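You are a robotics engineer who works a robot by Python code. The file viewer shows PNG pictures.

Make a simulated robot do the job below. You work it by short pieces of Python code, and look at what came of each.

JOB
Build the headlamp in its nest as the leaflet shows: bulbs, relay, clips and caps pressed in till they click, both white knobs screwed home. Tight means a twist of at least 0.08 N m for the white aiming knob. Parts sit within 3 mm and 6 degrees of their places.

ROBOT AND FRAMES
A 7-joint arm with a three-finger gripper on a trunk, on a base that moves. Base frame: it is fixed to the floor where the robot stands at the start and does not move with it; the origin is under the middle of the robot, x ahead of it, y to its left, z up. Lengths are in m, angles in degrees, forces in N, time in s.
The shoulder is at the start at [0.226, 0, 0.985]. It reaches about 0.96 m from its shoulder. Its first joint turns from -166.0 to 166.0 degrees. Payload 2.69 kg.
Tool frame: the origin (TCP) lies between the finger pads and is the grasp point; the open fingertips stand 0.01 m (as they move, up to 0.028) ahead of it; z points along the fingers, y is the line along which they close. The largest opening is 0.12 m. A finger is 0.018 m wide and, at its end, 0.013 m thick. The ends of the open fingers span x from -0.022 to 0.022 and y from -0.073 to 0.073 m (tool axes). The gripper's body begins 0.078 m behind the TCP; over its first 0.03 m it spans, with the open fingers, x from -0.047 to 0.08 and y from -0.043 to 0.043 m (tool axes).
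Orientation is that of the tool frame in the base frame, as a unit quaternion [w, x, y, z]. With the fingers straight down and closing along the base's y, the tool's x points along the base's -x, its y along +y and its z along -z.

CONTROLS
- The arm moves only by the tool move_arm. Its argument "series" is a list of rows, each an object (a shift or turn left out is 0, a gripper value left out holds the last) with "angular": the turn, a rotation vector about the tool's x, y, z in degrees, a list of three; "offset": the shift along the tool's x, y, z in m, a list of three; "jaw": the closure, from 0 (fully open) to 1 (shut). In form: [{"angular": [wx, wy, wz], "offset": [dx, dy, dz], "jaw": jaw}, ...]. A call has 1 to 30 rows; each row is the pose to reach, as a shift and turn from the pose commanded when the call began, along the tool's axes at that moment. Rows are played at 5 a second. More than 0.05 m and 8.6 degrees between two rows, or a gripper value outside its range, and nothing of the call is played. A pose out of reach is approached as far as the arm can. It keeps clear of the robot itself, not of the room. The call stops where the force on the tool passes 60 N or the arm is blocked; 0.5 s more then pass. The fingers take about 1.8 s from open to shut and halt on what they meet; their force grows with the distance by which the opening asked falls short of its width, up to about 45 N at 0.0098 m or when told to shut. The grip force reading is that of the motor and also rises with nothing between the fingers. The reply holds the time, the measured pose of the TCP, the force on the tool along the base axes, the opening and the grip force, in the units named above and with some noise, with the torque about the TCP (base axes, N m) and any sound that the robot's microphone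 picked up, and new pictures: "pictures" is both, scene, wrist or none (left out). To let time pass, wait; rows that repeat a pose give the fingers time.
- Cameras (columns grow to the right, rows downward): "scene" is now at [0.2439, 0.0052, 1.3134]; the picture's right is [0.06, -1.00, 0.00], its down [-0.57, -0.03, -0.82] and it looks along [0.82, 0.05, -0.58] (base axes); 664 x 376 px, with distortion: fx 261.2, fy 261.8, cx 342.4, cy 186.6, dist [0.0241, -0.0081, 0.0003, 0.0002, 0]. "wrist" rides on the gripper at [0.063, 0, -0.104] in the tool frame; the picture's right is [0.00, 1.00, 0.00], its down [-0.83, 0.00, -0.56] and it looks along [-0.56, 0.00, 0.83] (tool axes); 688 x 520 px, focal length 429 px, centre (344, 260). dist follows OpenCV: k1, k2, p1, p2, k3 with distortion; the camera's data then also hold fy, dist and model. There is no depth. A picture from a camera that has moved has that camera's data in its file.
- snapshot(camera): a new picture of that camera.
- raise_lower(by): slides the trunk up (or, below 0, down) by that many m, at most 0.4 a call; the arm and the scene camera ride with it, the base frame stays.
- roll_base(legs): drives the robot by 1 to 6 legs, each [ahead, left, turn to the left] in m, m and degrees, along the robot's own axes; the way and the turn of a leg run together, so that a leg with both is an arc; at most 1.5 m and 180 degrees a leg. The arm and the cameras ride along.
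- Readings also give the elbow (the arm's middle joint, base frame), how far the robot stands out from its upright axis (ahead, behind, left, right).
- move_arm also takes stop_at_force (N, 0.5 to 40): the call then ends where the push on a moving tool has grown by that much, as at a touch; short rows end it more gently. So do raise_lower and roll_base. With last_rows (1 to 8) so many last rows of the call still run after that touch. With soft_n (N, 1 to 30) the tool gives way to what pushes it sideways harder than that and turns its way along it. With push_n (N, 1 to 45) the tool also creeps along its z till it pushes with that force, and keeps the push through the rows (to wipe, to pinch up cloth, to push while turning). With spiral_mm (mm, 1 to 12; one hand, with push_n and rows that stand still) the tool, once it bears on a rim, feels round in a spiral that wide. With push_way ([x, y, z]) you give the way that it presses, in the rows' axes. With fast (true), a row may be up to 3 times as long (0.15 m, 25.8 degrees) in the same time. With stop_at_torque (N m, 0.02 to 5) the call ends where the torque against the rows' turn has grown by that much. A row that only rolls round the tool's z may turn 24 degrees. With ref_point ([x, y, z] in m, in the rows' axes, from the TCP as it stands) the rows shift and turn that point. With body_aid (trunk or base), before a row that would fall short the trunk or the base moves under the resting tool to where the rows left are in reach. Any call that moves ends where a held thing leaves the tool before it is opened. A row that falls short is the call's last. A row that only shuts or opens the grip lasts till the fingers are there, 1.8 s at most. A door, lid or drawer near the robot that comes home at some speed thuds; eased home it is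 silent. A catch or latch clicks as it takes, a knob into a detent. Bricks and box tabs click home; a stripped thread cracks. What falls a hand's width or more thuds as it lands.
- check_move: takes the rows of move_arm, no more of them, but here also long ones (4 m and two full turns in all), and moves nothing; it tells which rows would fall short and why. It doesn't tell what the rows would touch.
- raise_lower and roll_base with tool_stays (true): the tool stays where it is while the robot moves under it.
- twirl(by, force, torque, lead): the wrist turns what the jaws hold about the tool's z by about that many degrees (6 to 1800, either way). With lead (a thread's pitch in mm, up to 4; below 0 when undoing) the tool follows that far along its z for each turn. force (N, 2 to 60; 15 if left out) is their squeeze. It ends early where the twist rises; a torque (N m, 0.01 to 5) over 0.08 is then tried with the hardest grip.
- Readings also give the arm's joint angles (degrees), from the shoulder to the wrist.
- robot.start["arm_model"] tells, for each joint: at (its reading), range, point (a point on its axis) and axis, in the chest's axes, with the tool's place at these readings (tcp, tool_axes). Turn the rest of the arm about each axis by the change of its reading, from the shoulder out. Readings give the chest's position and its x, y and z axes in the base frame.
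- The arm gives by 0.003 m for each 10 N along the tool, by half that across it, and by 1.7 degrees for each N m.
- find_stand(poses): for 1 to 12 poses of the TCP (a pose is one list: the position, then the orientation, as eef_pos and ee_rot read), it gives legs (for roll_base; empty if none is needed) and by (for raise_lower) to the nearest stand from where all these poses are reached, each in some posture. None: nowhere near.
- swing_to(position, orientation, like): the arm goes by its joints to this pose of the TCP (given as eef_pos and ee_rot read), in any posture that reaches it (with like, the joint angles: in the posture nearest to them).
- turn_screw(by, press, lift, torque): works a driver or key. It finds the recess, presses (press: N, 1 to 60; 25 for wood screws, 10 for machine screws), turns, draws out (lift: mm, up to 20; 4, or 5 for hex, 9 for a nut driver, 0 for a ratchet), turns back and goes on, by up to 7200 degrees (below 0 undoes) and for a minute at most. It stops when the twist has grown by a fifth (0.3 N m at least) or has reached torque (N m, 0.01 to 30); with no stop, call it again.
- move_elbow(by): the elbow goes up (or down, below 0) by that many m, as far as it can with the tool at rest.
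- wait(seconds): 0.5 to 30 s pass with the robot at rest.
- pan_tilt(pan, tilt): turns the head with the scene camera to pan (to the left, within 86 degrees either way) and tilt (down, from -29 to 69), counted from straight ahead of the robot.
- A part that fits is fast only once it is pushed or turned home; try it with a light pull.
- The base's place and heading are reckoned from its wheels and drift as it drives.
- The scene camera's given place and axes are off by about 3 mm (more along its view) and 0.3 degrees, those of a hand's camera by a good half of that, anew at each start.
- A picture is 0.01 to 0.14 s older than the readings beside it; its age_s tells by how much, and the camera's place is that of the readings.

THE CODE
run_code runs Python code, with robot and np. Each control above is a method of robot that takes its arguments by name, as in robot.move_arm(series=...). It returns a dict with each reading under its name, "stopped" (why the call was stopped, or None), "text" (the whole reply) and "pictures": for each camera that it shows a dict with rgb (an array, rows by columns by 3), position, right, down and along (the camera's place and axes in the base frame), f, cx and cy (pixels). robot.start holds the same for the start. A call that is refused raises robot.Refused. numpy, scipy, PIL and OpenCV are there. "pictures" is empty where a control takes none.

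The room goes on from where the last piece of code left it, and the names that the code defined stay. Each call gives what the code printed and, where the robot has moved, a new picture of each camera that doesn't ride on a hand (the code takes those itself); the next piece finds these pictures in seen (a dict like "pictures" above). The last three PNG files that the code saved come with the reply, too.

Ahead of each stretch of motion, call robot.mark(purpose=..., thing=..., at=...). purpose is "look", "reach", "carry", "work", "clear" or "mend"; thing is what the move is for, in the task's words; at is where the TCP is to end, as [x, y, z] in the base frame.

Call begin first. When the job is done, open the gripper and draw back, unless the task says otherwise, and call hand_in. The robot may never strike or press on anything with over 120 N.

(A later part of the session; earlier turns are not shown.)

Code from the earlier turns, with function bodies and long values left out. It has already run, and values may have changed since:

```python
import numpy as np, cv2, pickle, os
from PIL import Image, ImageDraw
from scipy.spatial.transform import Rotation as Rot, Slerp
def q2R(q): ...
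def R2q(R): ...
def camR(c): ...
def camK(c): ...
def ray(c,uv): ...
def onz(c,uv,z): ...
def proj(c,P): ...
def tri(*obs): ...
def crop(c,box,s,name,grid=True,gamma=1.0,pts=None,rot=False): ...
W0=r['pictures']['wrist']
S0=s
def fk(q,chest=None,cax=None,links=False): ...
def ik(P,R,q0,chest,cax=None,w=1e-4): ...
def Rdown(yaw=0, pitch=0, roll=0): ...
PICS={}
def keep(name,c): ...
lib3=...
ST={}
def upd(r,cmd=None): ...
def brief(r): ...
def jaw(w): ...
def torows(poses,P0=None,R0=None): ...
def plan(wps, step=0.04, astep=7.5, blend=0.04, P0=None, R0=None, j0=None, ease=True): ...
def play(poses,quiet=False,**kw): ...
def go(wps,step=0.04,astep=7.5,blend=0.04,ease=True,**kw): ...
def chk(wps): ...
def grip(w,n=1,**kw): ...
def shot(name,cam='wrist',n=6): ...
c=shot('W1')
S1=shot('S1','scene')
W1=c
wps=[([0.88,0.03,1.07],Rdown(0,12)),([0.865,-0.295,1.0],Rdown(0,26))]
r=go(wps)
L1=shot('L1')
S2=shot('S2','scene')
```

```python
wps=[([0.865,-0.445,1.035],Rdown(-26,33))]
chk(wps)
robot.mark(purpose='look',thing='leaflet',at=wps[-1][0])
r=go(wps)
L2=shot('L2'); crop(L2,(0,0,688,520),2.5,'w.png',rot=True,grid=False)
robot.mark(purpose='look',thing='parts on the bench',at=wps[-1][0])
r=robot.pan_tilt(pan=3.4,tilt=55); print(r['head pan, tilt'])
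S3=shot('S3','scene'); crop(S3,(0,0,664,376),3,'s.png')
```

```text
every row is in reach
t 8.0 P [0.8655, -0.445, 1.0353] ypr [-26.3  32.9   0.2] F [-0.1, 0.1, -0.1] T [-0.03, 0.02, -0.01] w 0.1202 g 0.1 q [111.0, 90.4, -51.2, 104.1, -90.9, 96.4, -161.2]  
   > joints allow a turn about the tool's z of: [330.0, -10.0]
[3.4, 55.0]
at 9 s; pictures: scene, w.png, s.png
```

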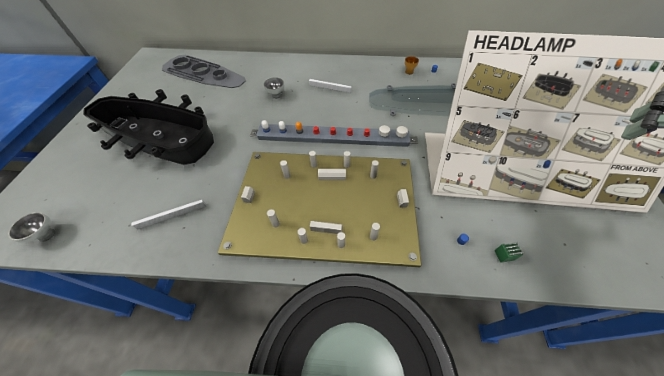

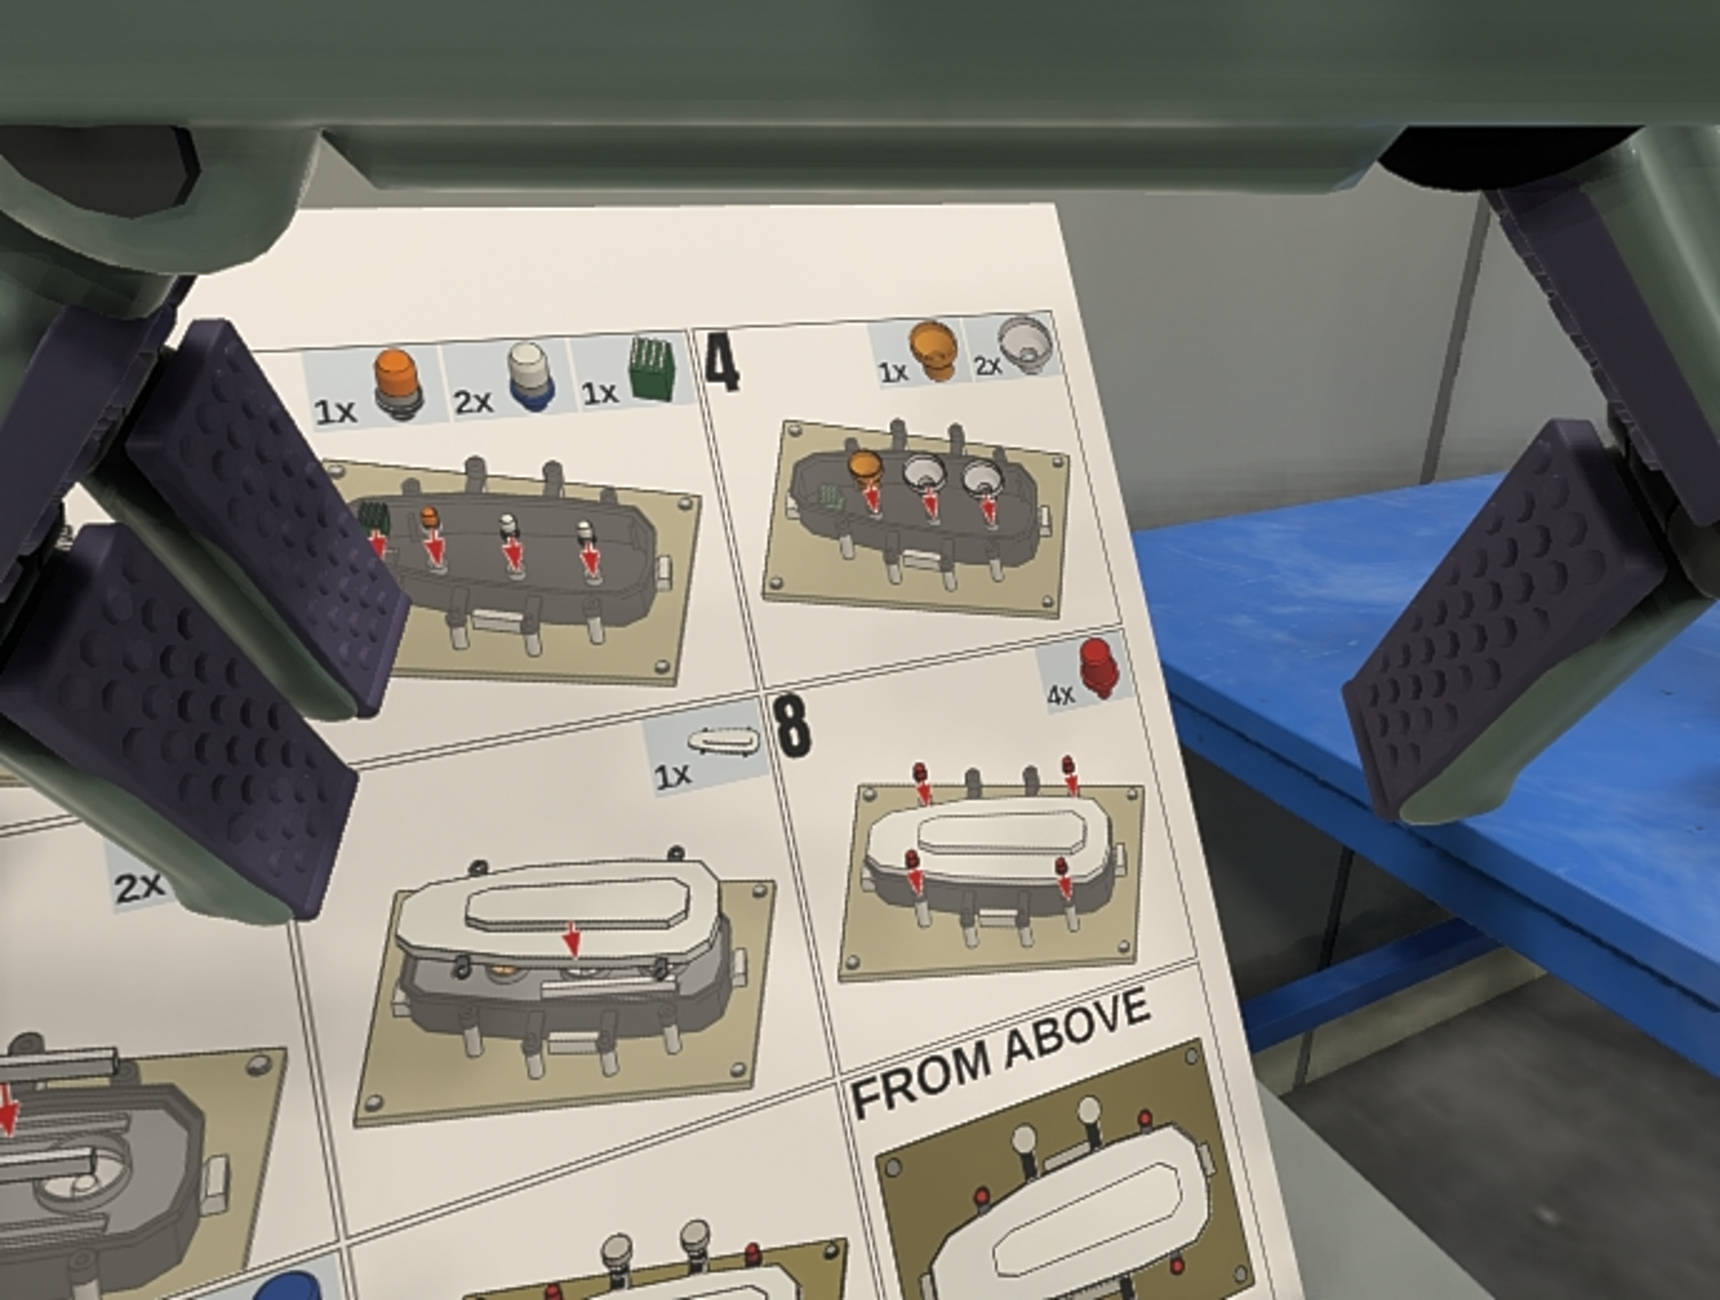

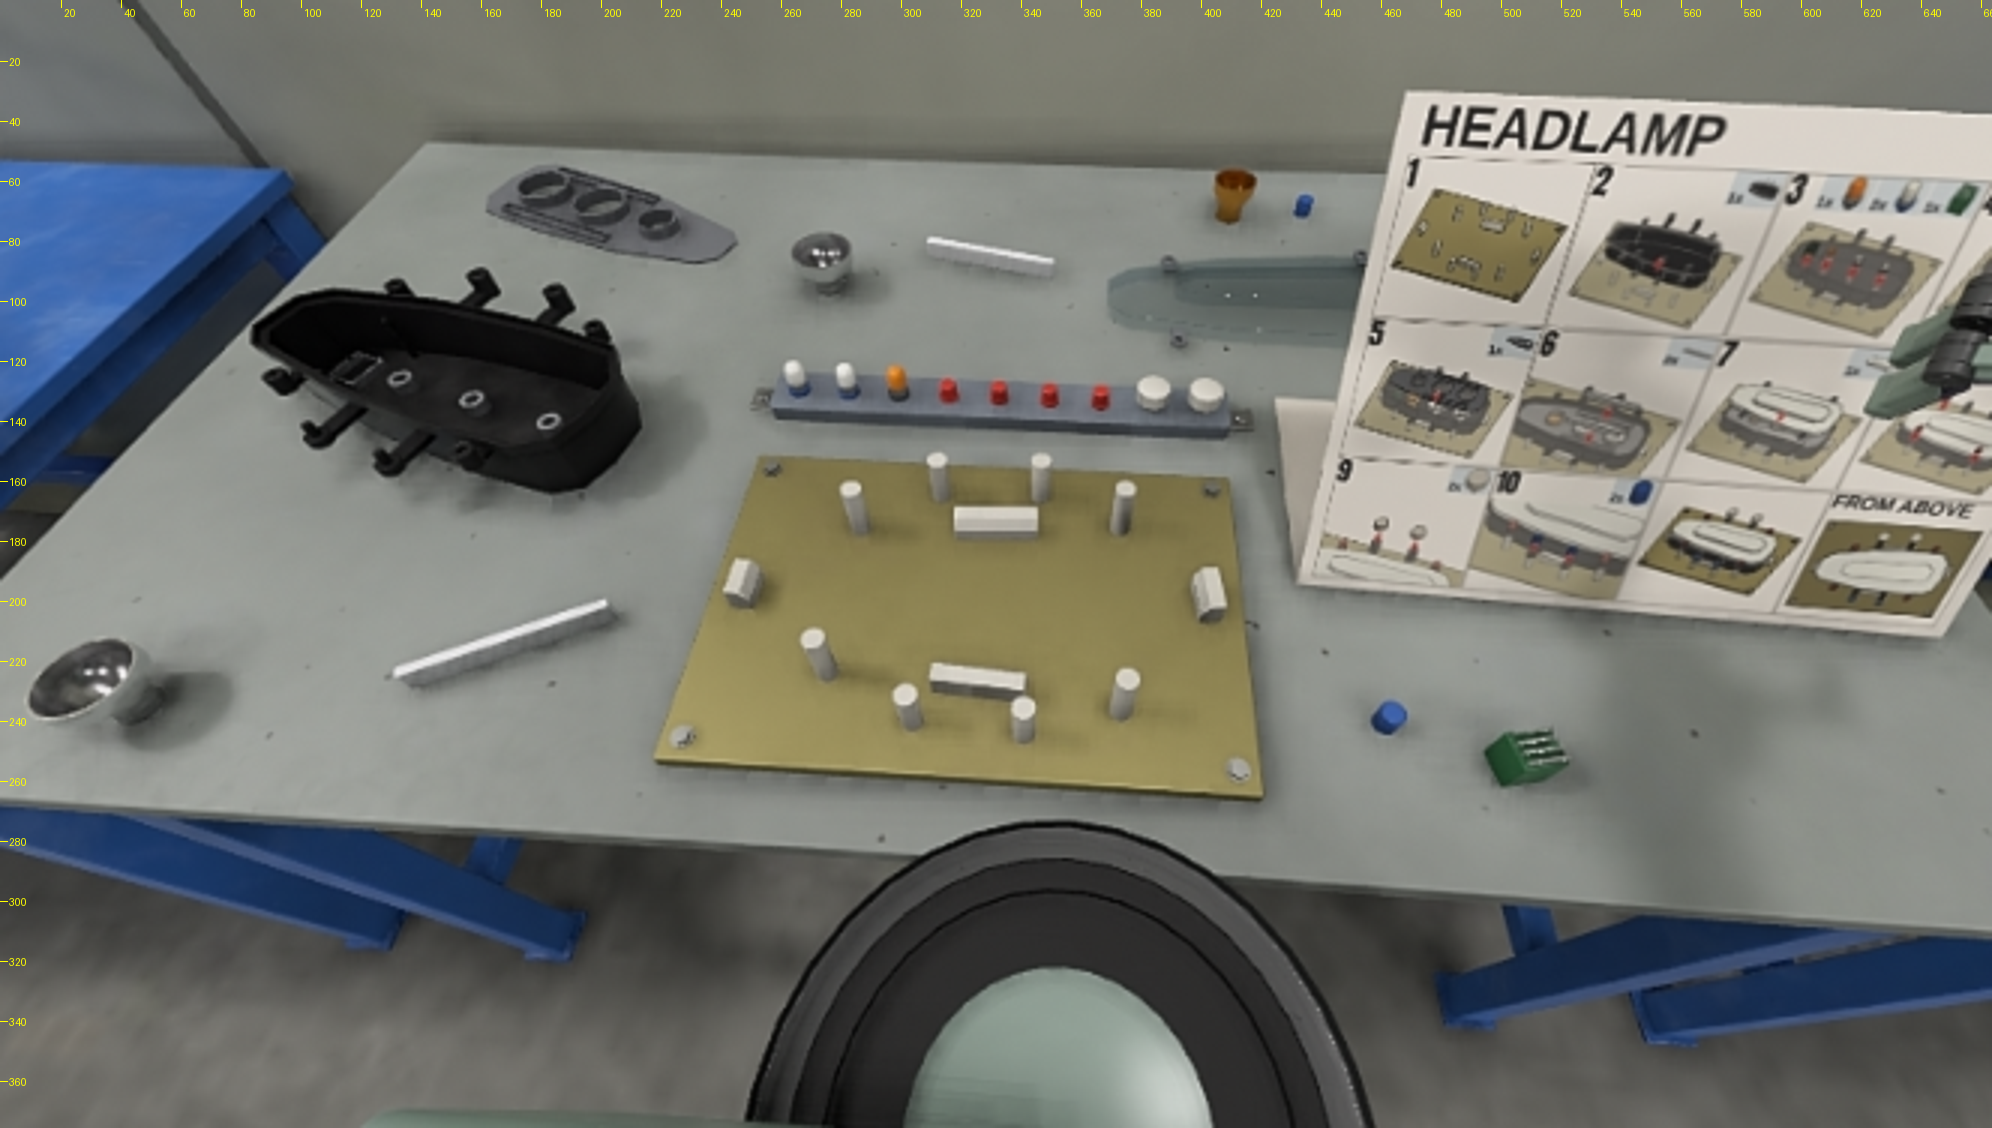

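```python
def rect_leaf(c,y0,y1,s0,s1,ppm,name):
    B=np.array([0.899,0,0.803]); up=np.array([0.5,0,0.866])
    ys=np.linspace(y0,y1,int(abs(y1-y0)*ppm)); ss=np.linspace(s1,s0,int((s1-s0)*ppm))
    Y,S=np.meshgrid(ys,ss); P=B+S[...,None]*up+Y[...,None]*np.array([0,1,0])
    uv=proj(c,P.reshape(-1,3)).reshape(*Y.shape,2).astype(np.float32)
    im=cv2.remap(c['rgb'],uv[...,0],uv[...,1],cv2.INTER_CUBIC); Image.fromarray(im).save(name)
crop(L1,(60,200,560,460),3.8,'a.png',rot=True,grid=False)
rect_leaf(L2,-0.39,-0.62,0.04,0.28,7000,'b.png')
crop(L1,(0,0,580,200),3.3,'c.png',rot=True,grid=False)
```

```text
at 9 s; pictures: a.png, b.png, c.png
```

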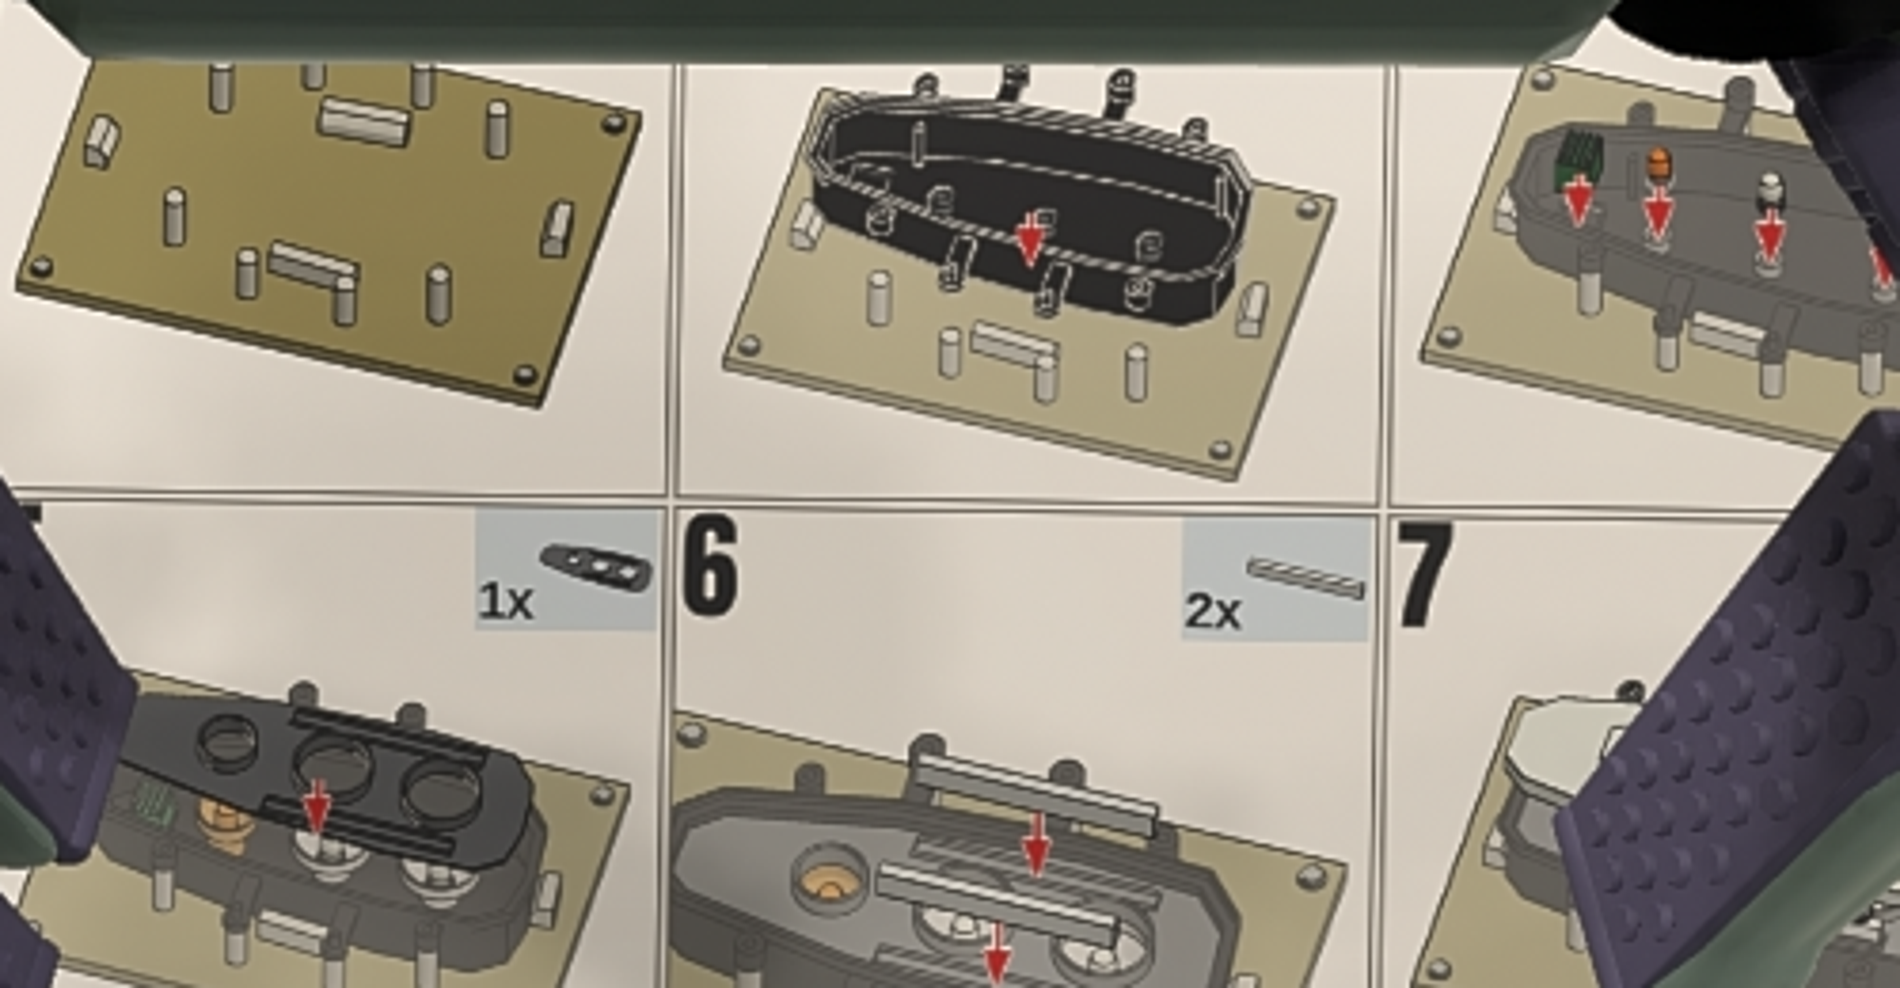

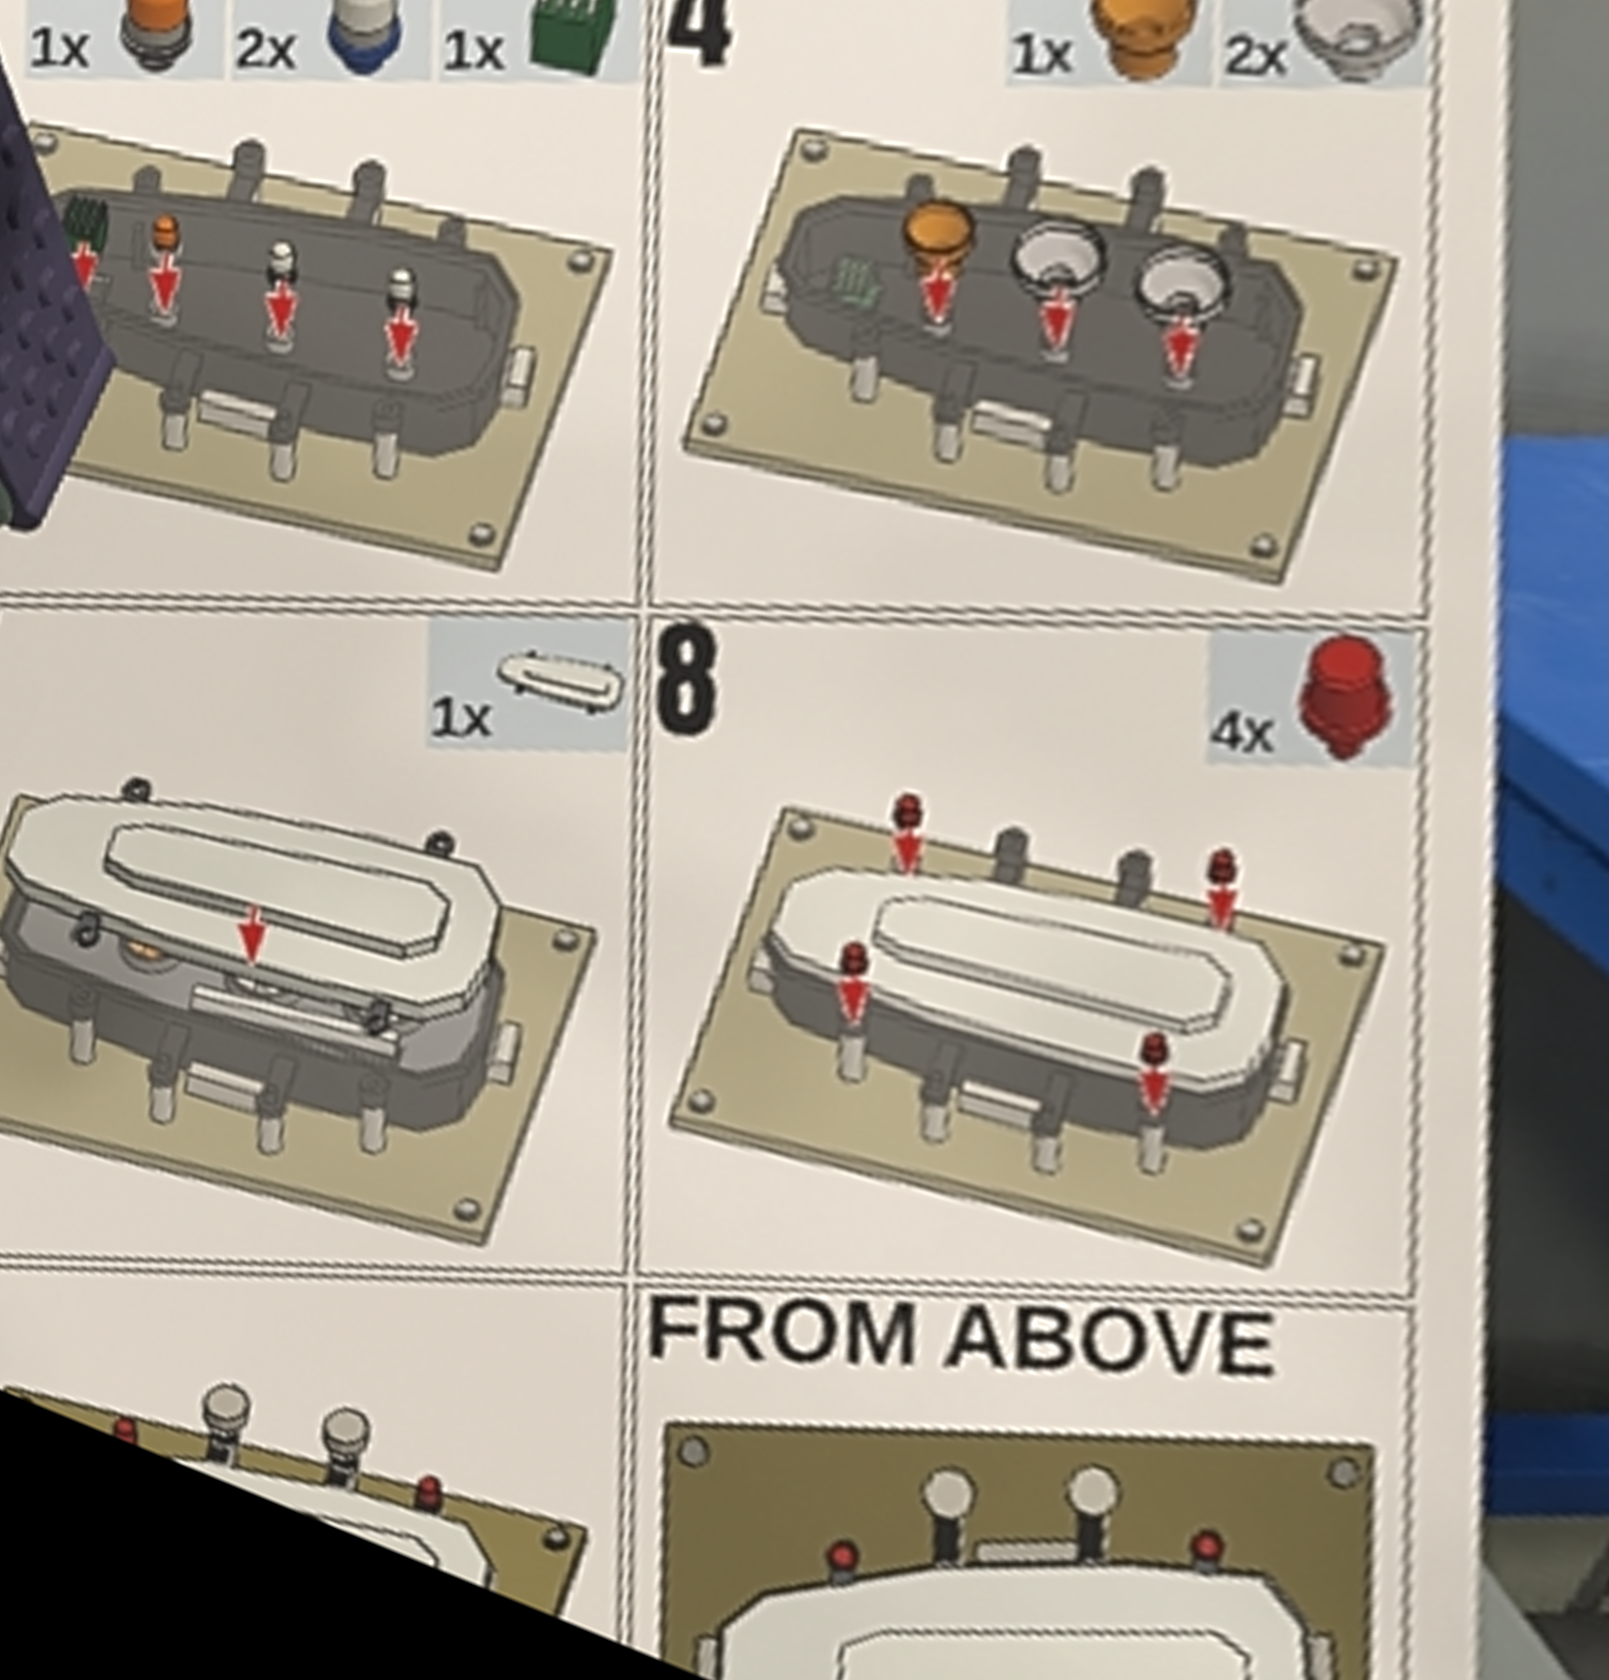

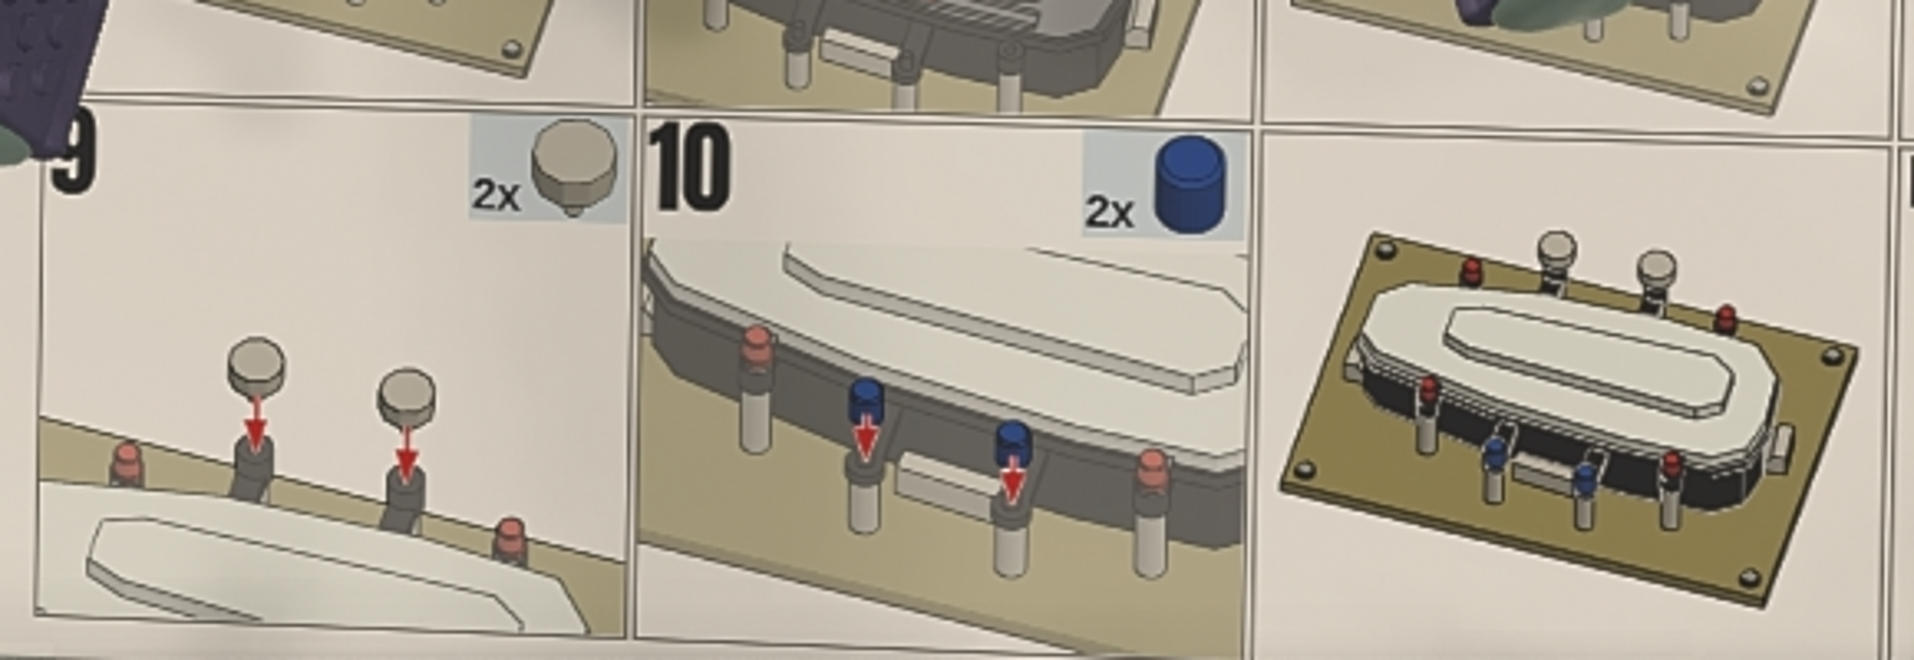

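```python
crop(W1,(0,0,360,260),5,'a.png')
crop(S3,(210,110,430,275),8,'b.png')
crop(S3,(75,80,225,175),12,'c.png',gamma=0.5)
```

```text
at 9 s; pictures: a.png, b.png, c.png
```

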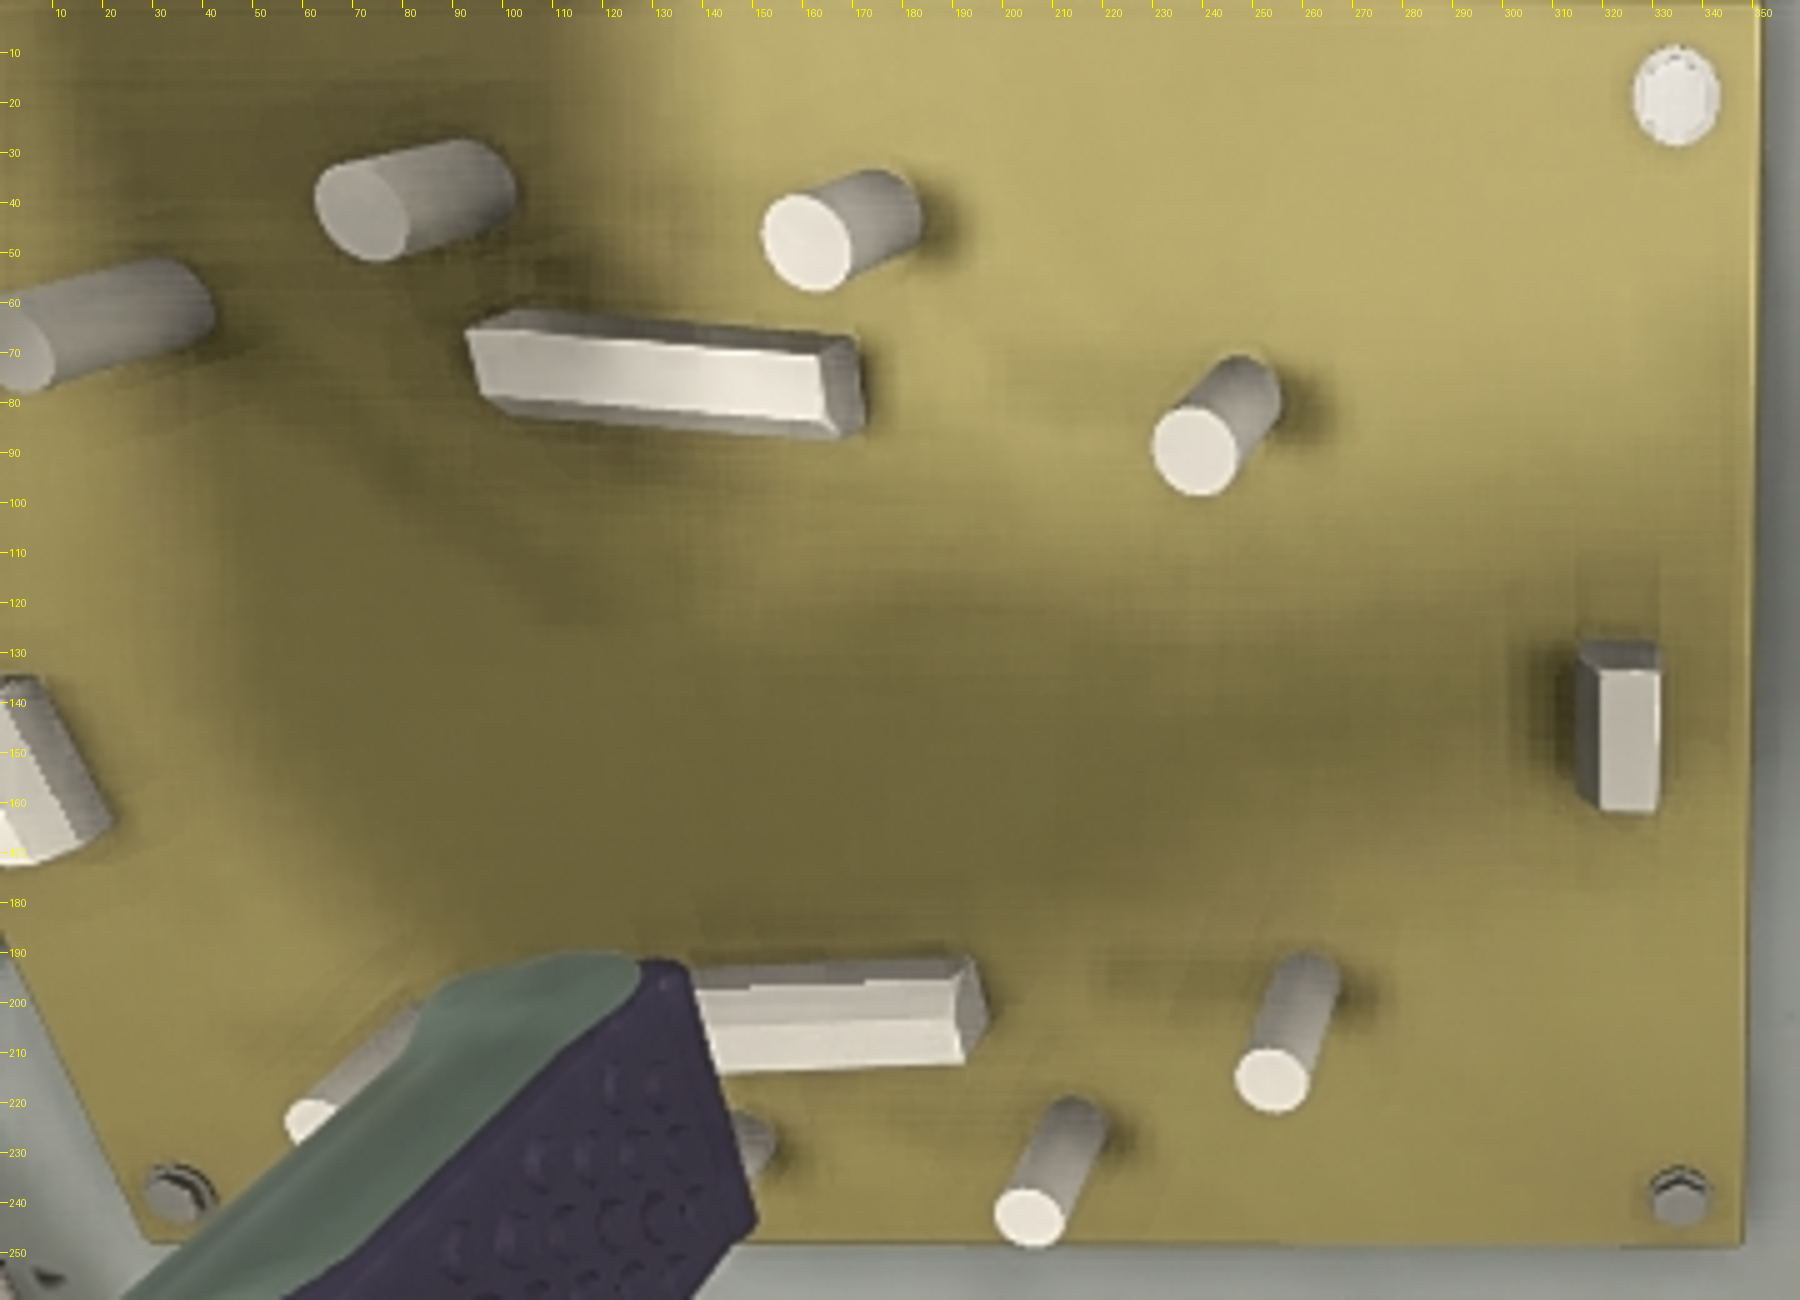

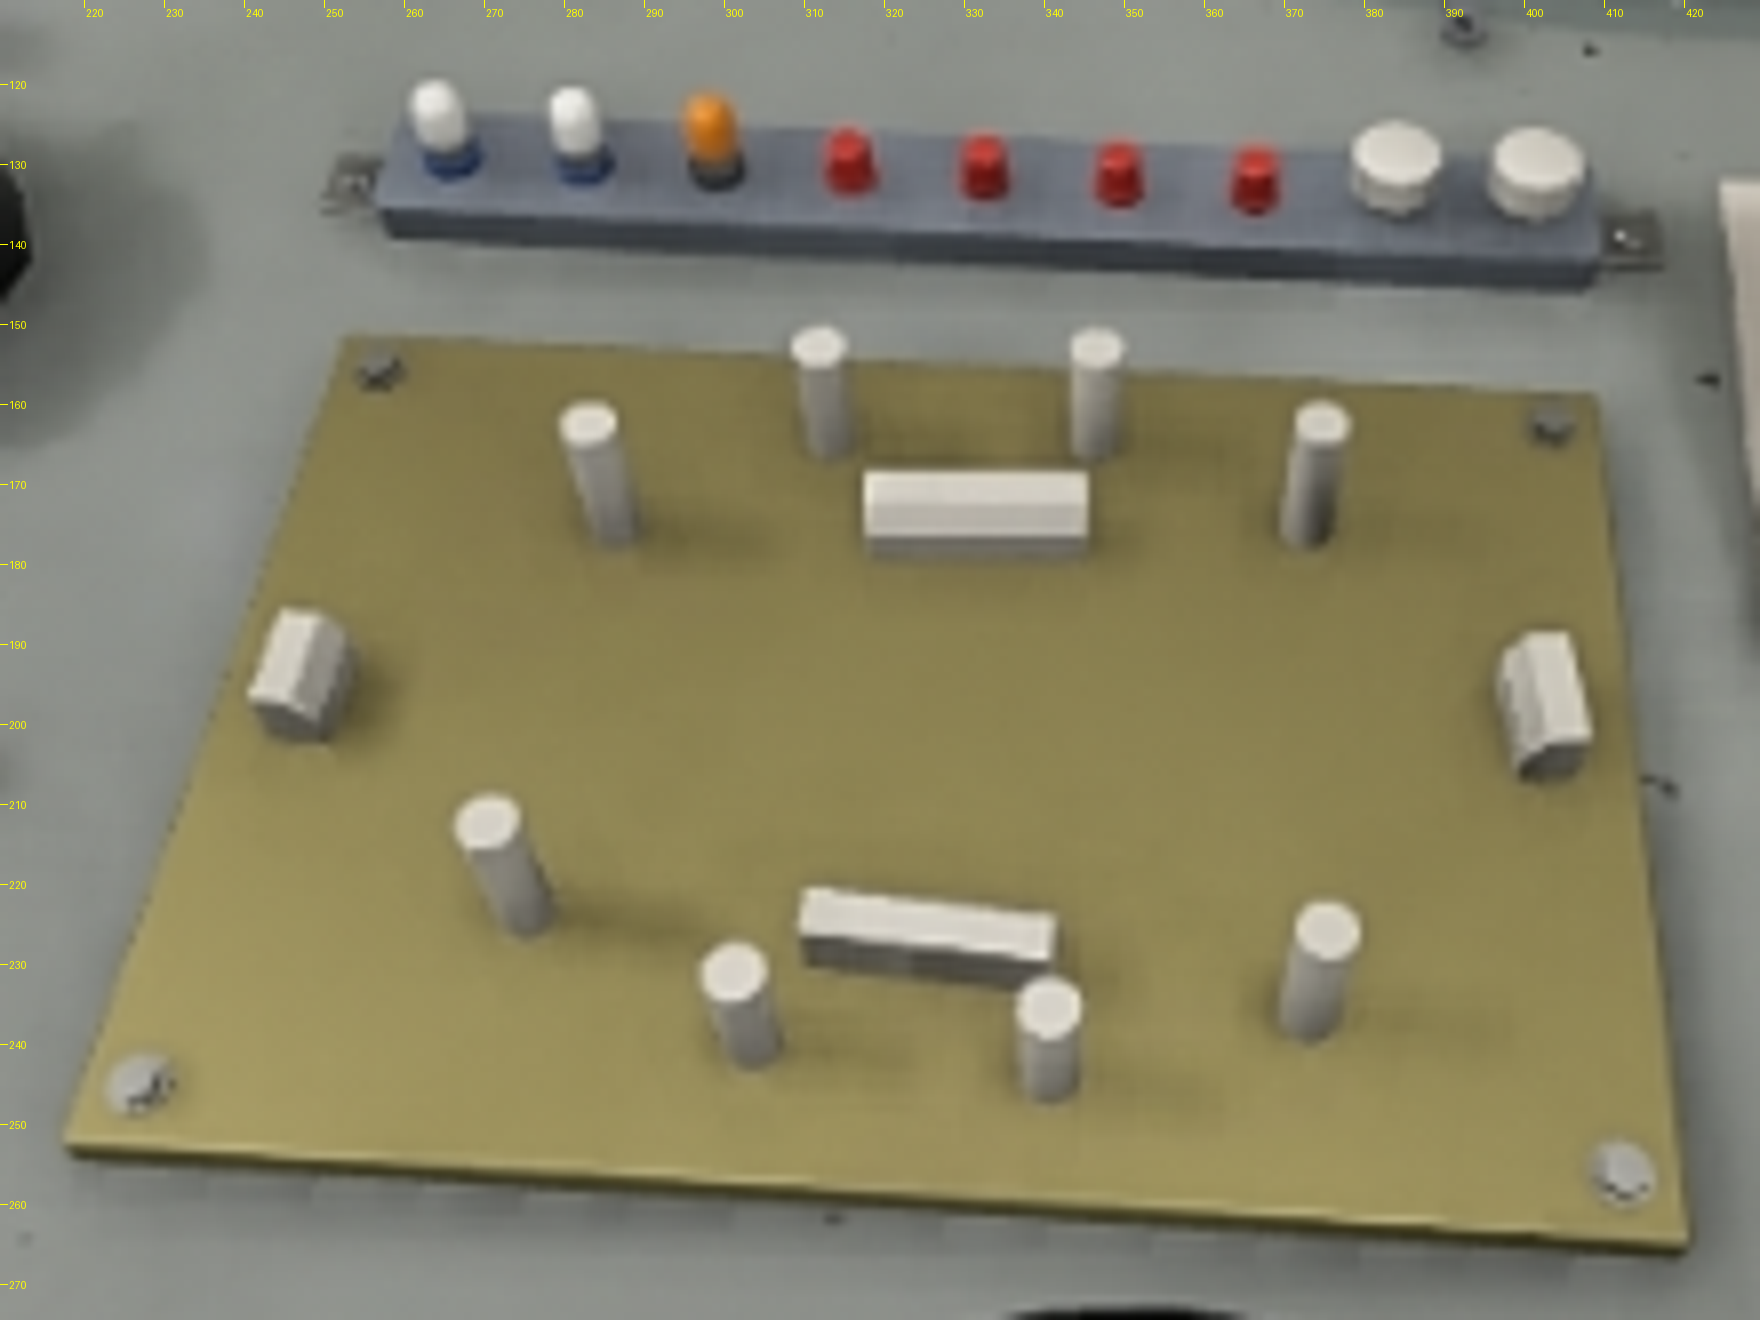

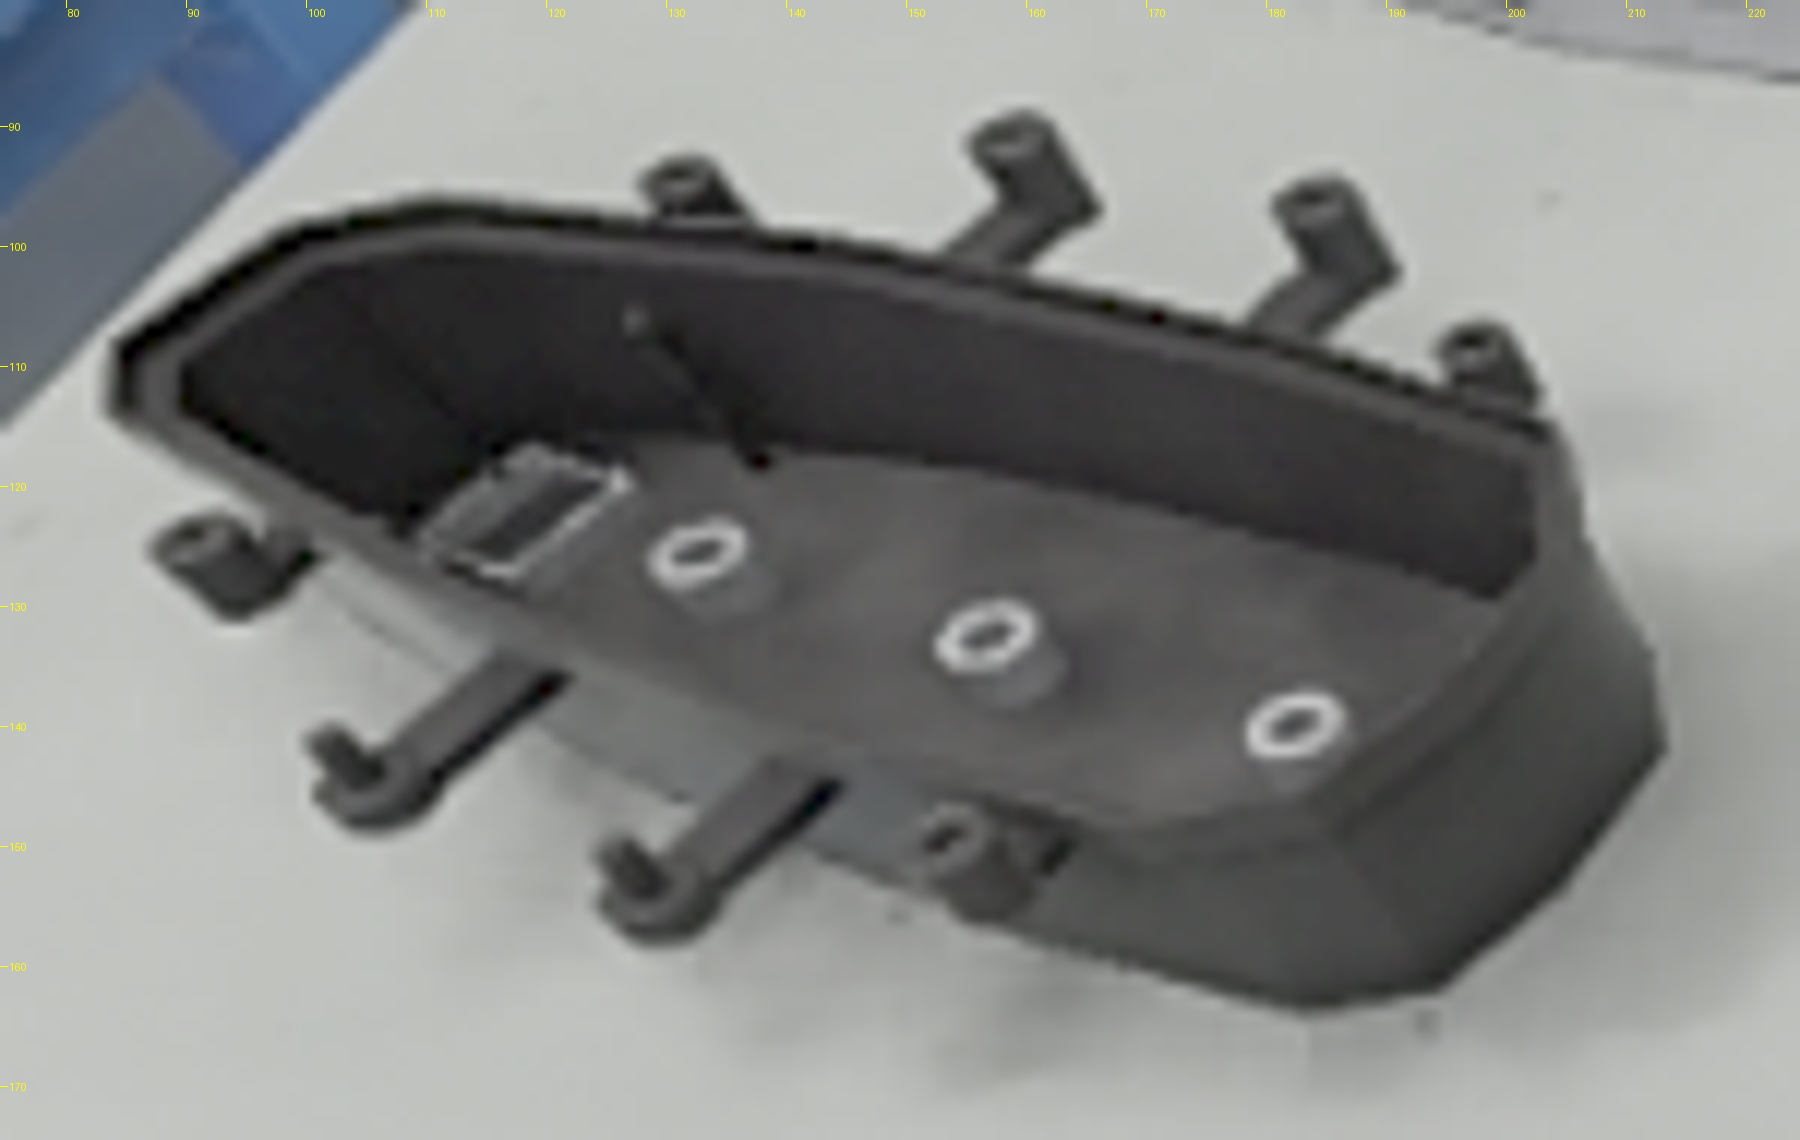

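```python
def px(box0,s,*XY): 
    a=np.array(XY,float).reshape(-1,2); a=np.array(box0)+a/s-.5
    return a[0] if len(a)==1 else a
w=lambda X,Y:px((0,0),5,X,Y); s=lambda X,Y:px((210,110),8,X,Y)
obs={'pNL':(w(1195,451),s(487,821)),'pFL':(w(1272,1080),s(588,423)),'pKL':(w(1029,1217),s(818,346)),'pCL':(w(806,243),s(733,970)),'pCR':(w(362,212),s(1048,1007)),
'cFL':(w(1745,1247),s(343,337)),'cFR':(w(148,1245),s(1596,396)),'bNL':(w(1677,97),s(136,1081)),'bFL':(w(1680,1203),s(378,368)),
'blkL_no':(w(1661,669),s(250,695)),'blkF_tl':(w(964,1063),s(865,472)),'blkN_l':(w(816,356),s(799,934)),'blkN_r':(w(466,330),s(1053,961))}
for k,(a,b) in obs.items(): print(k,*tri((W1,a),(S3,b)))
h=lambda X,Y:px((75,80),12,X,Y)
crop(W1,(420,200,620,400),8,'a.png',gamma=0.6)
crop(S0,(170,135,270,195),16,'b.png',gamma=0.5)
crop(W1,(60,280,600,460),3.6,'c.png')
```

```text
pNL [0.8019 0.1535 0.8663] [0.59, 0.27]
pFL [0.9222 0.1536 0.8651] [1.2, 0.58]
pKL [0.9568 0.0979 0.8612] [1.5, 0.73]
pCL [0.7709 0.0928 0.8614] [0.65, 0.3]
pCR [0.7664 0.0227 0.8625] [1.18, 0.55]
cFL [0.9926 0.251  0.8151] [1.32, 0.66]
cFR [ 0.988  -0.1229  0.8223] [2.4, 1.2]
bNL [0.7524 0.2349 0.8222] [0.09, 0.04]
bFL [0.978  0.2355 0.8189] [1.47, 0.73]
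blkL_no [0.8485 0.2314 0.8379] [0.64, 0.31]
blkF_tl [0.9304 0.0834 0.8411] [1.76, 0.86]
blkN_l [0.7913 0.0828 0.8404] [1.3, 0.62]
blkN_r [0.7873 0.023  0.8419] [1.2, 0.57]
at 9 s; pictures: a.png, b.png, c.png
```

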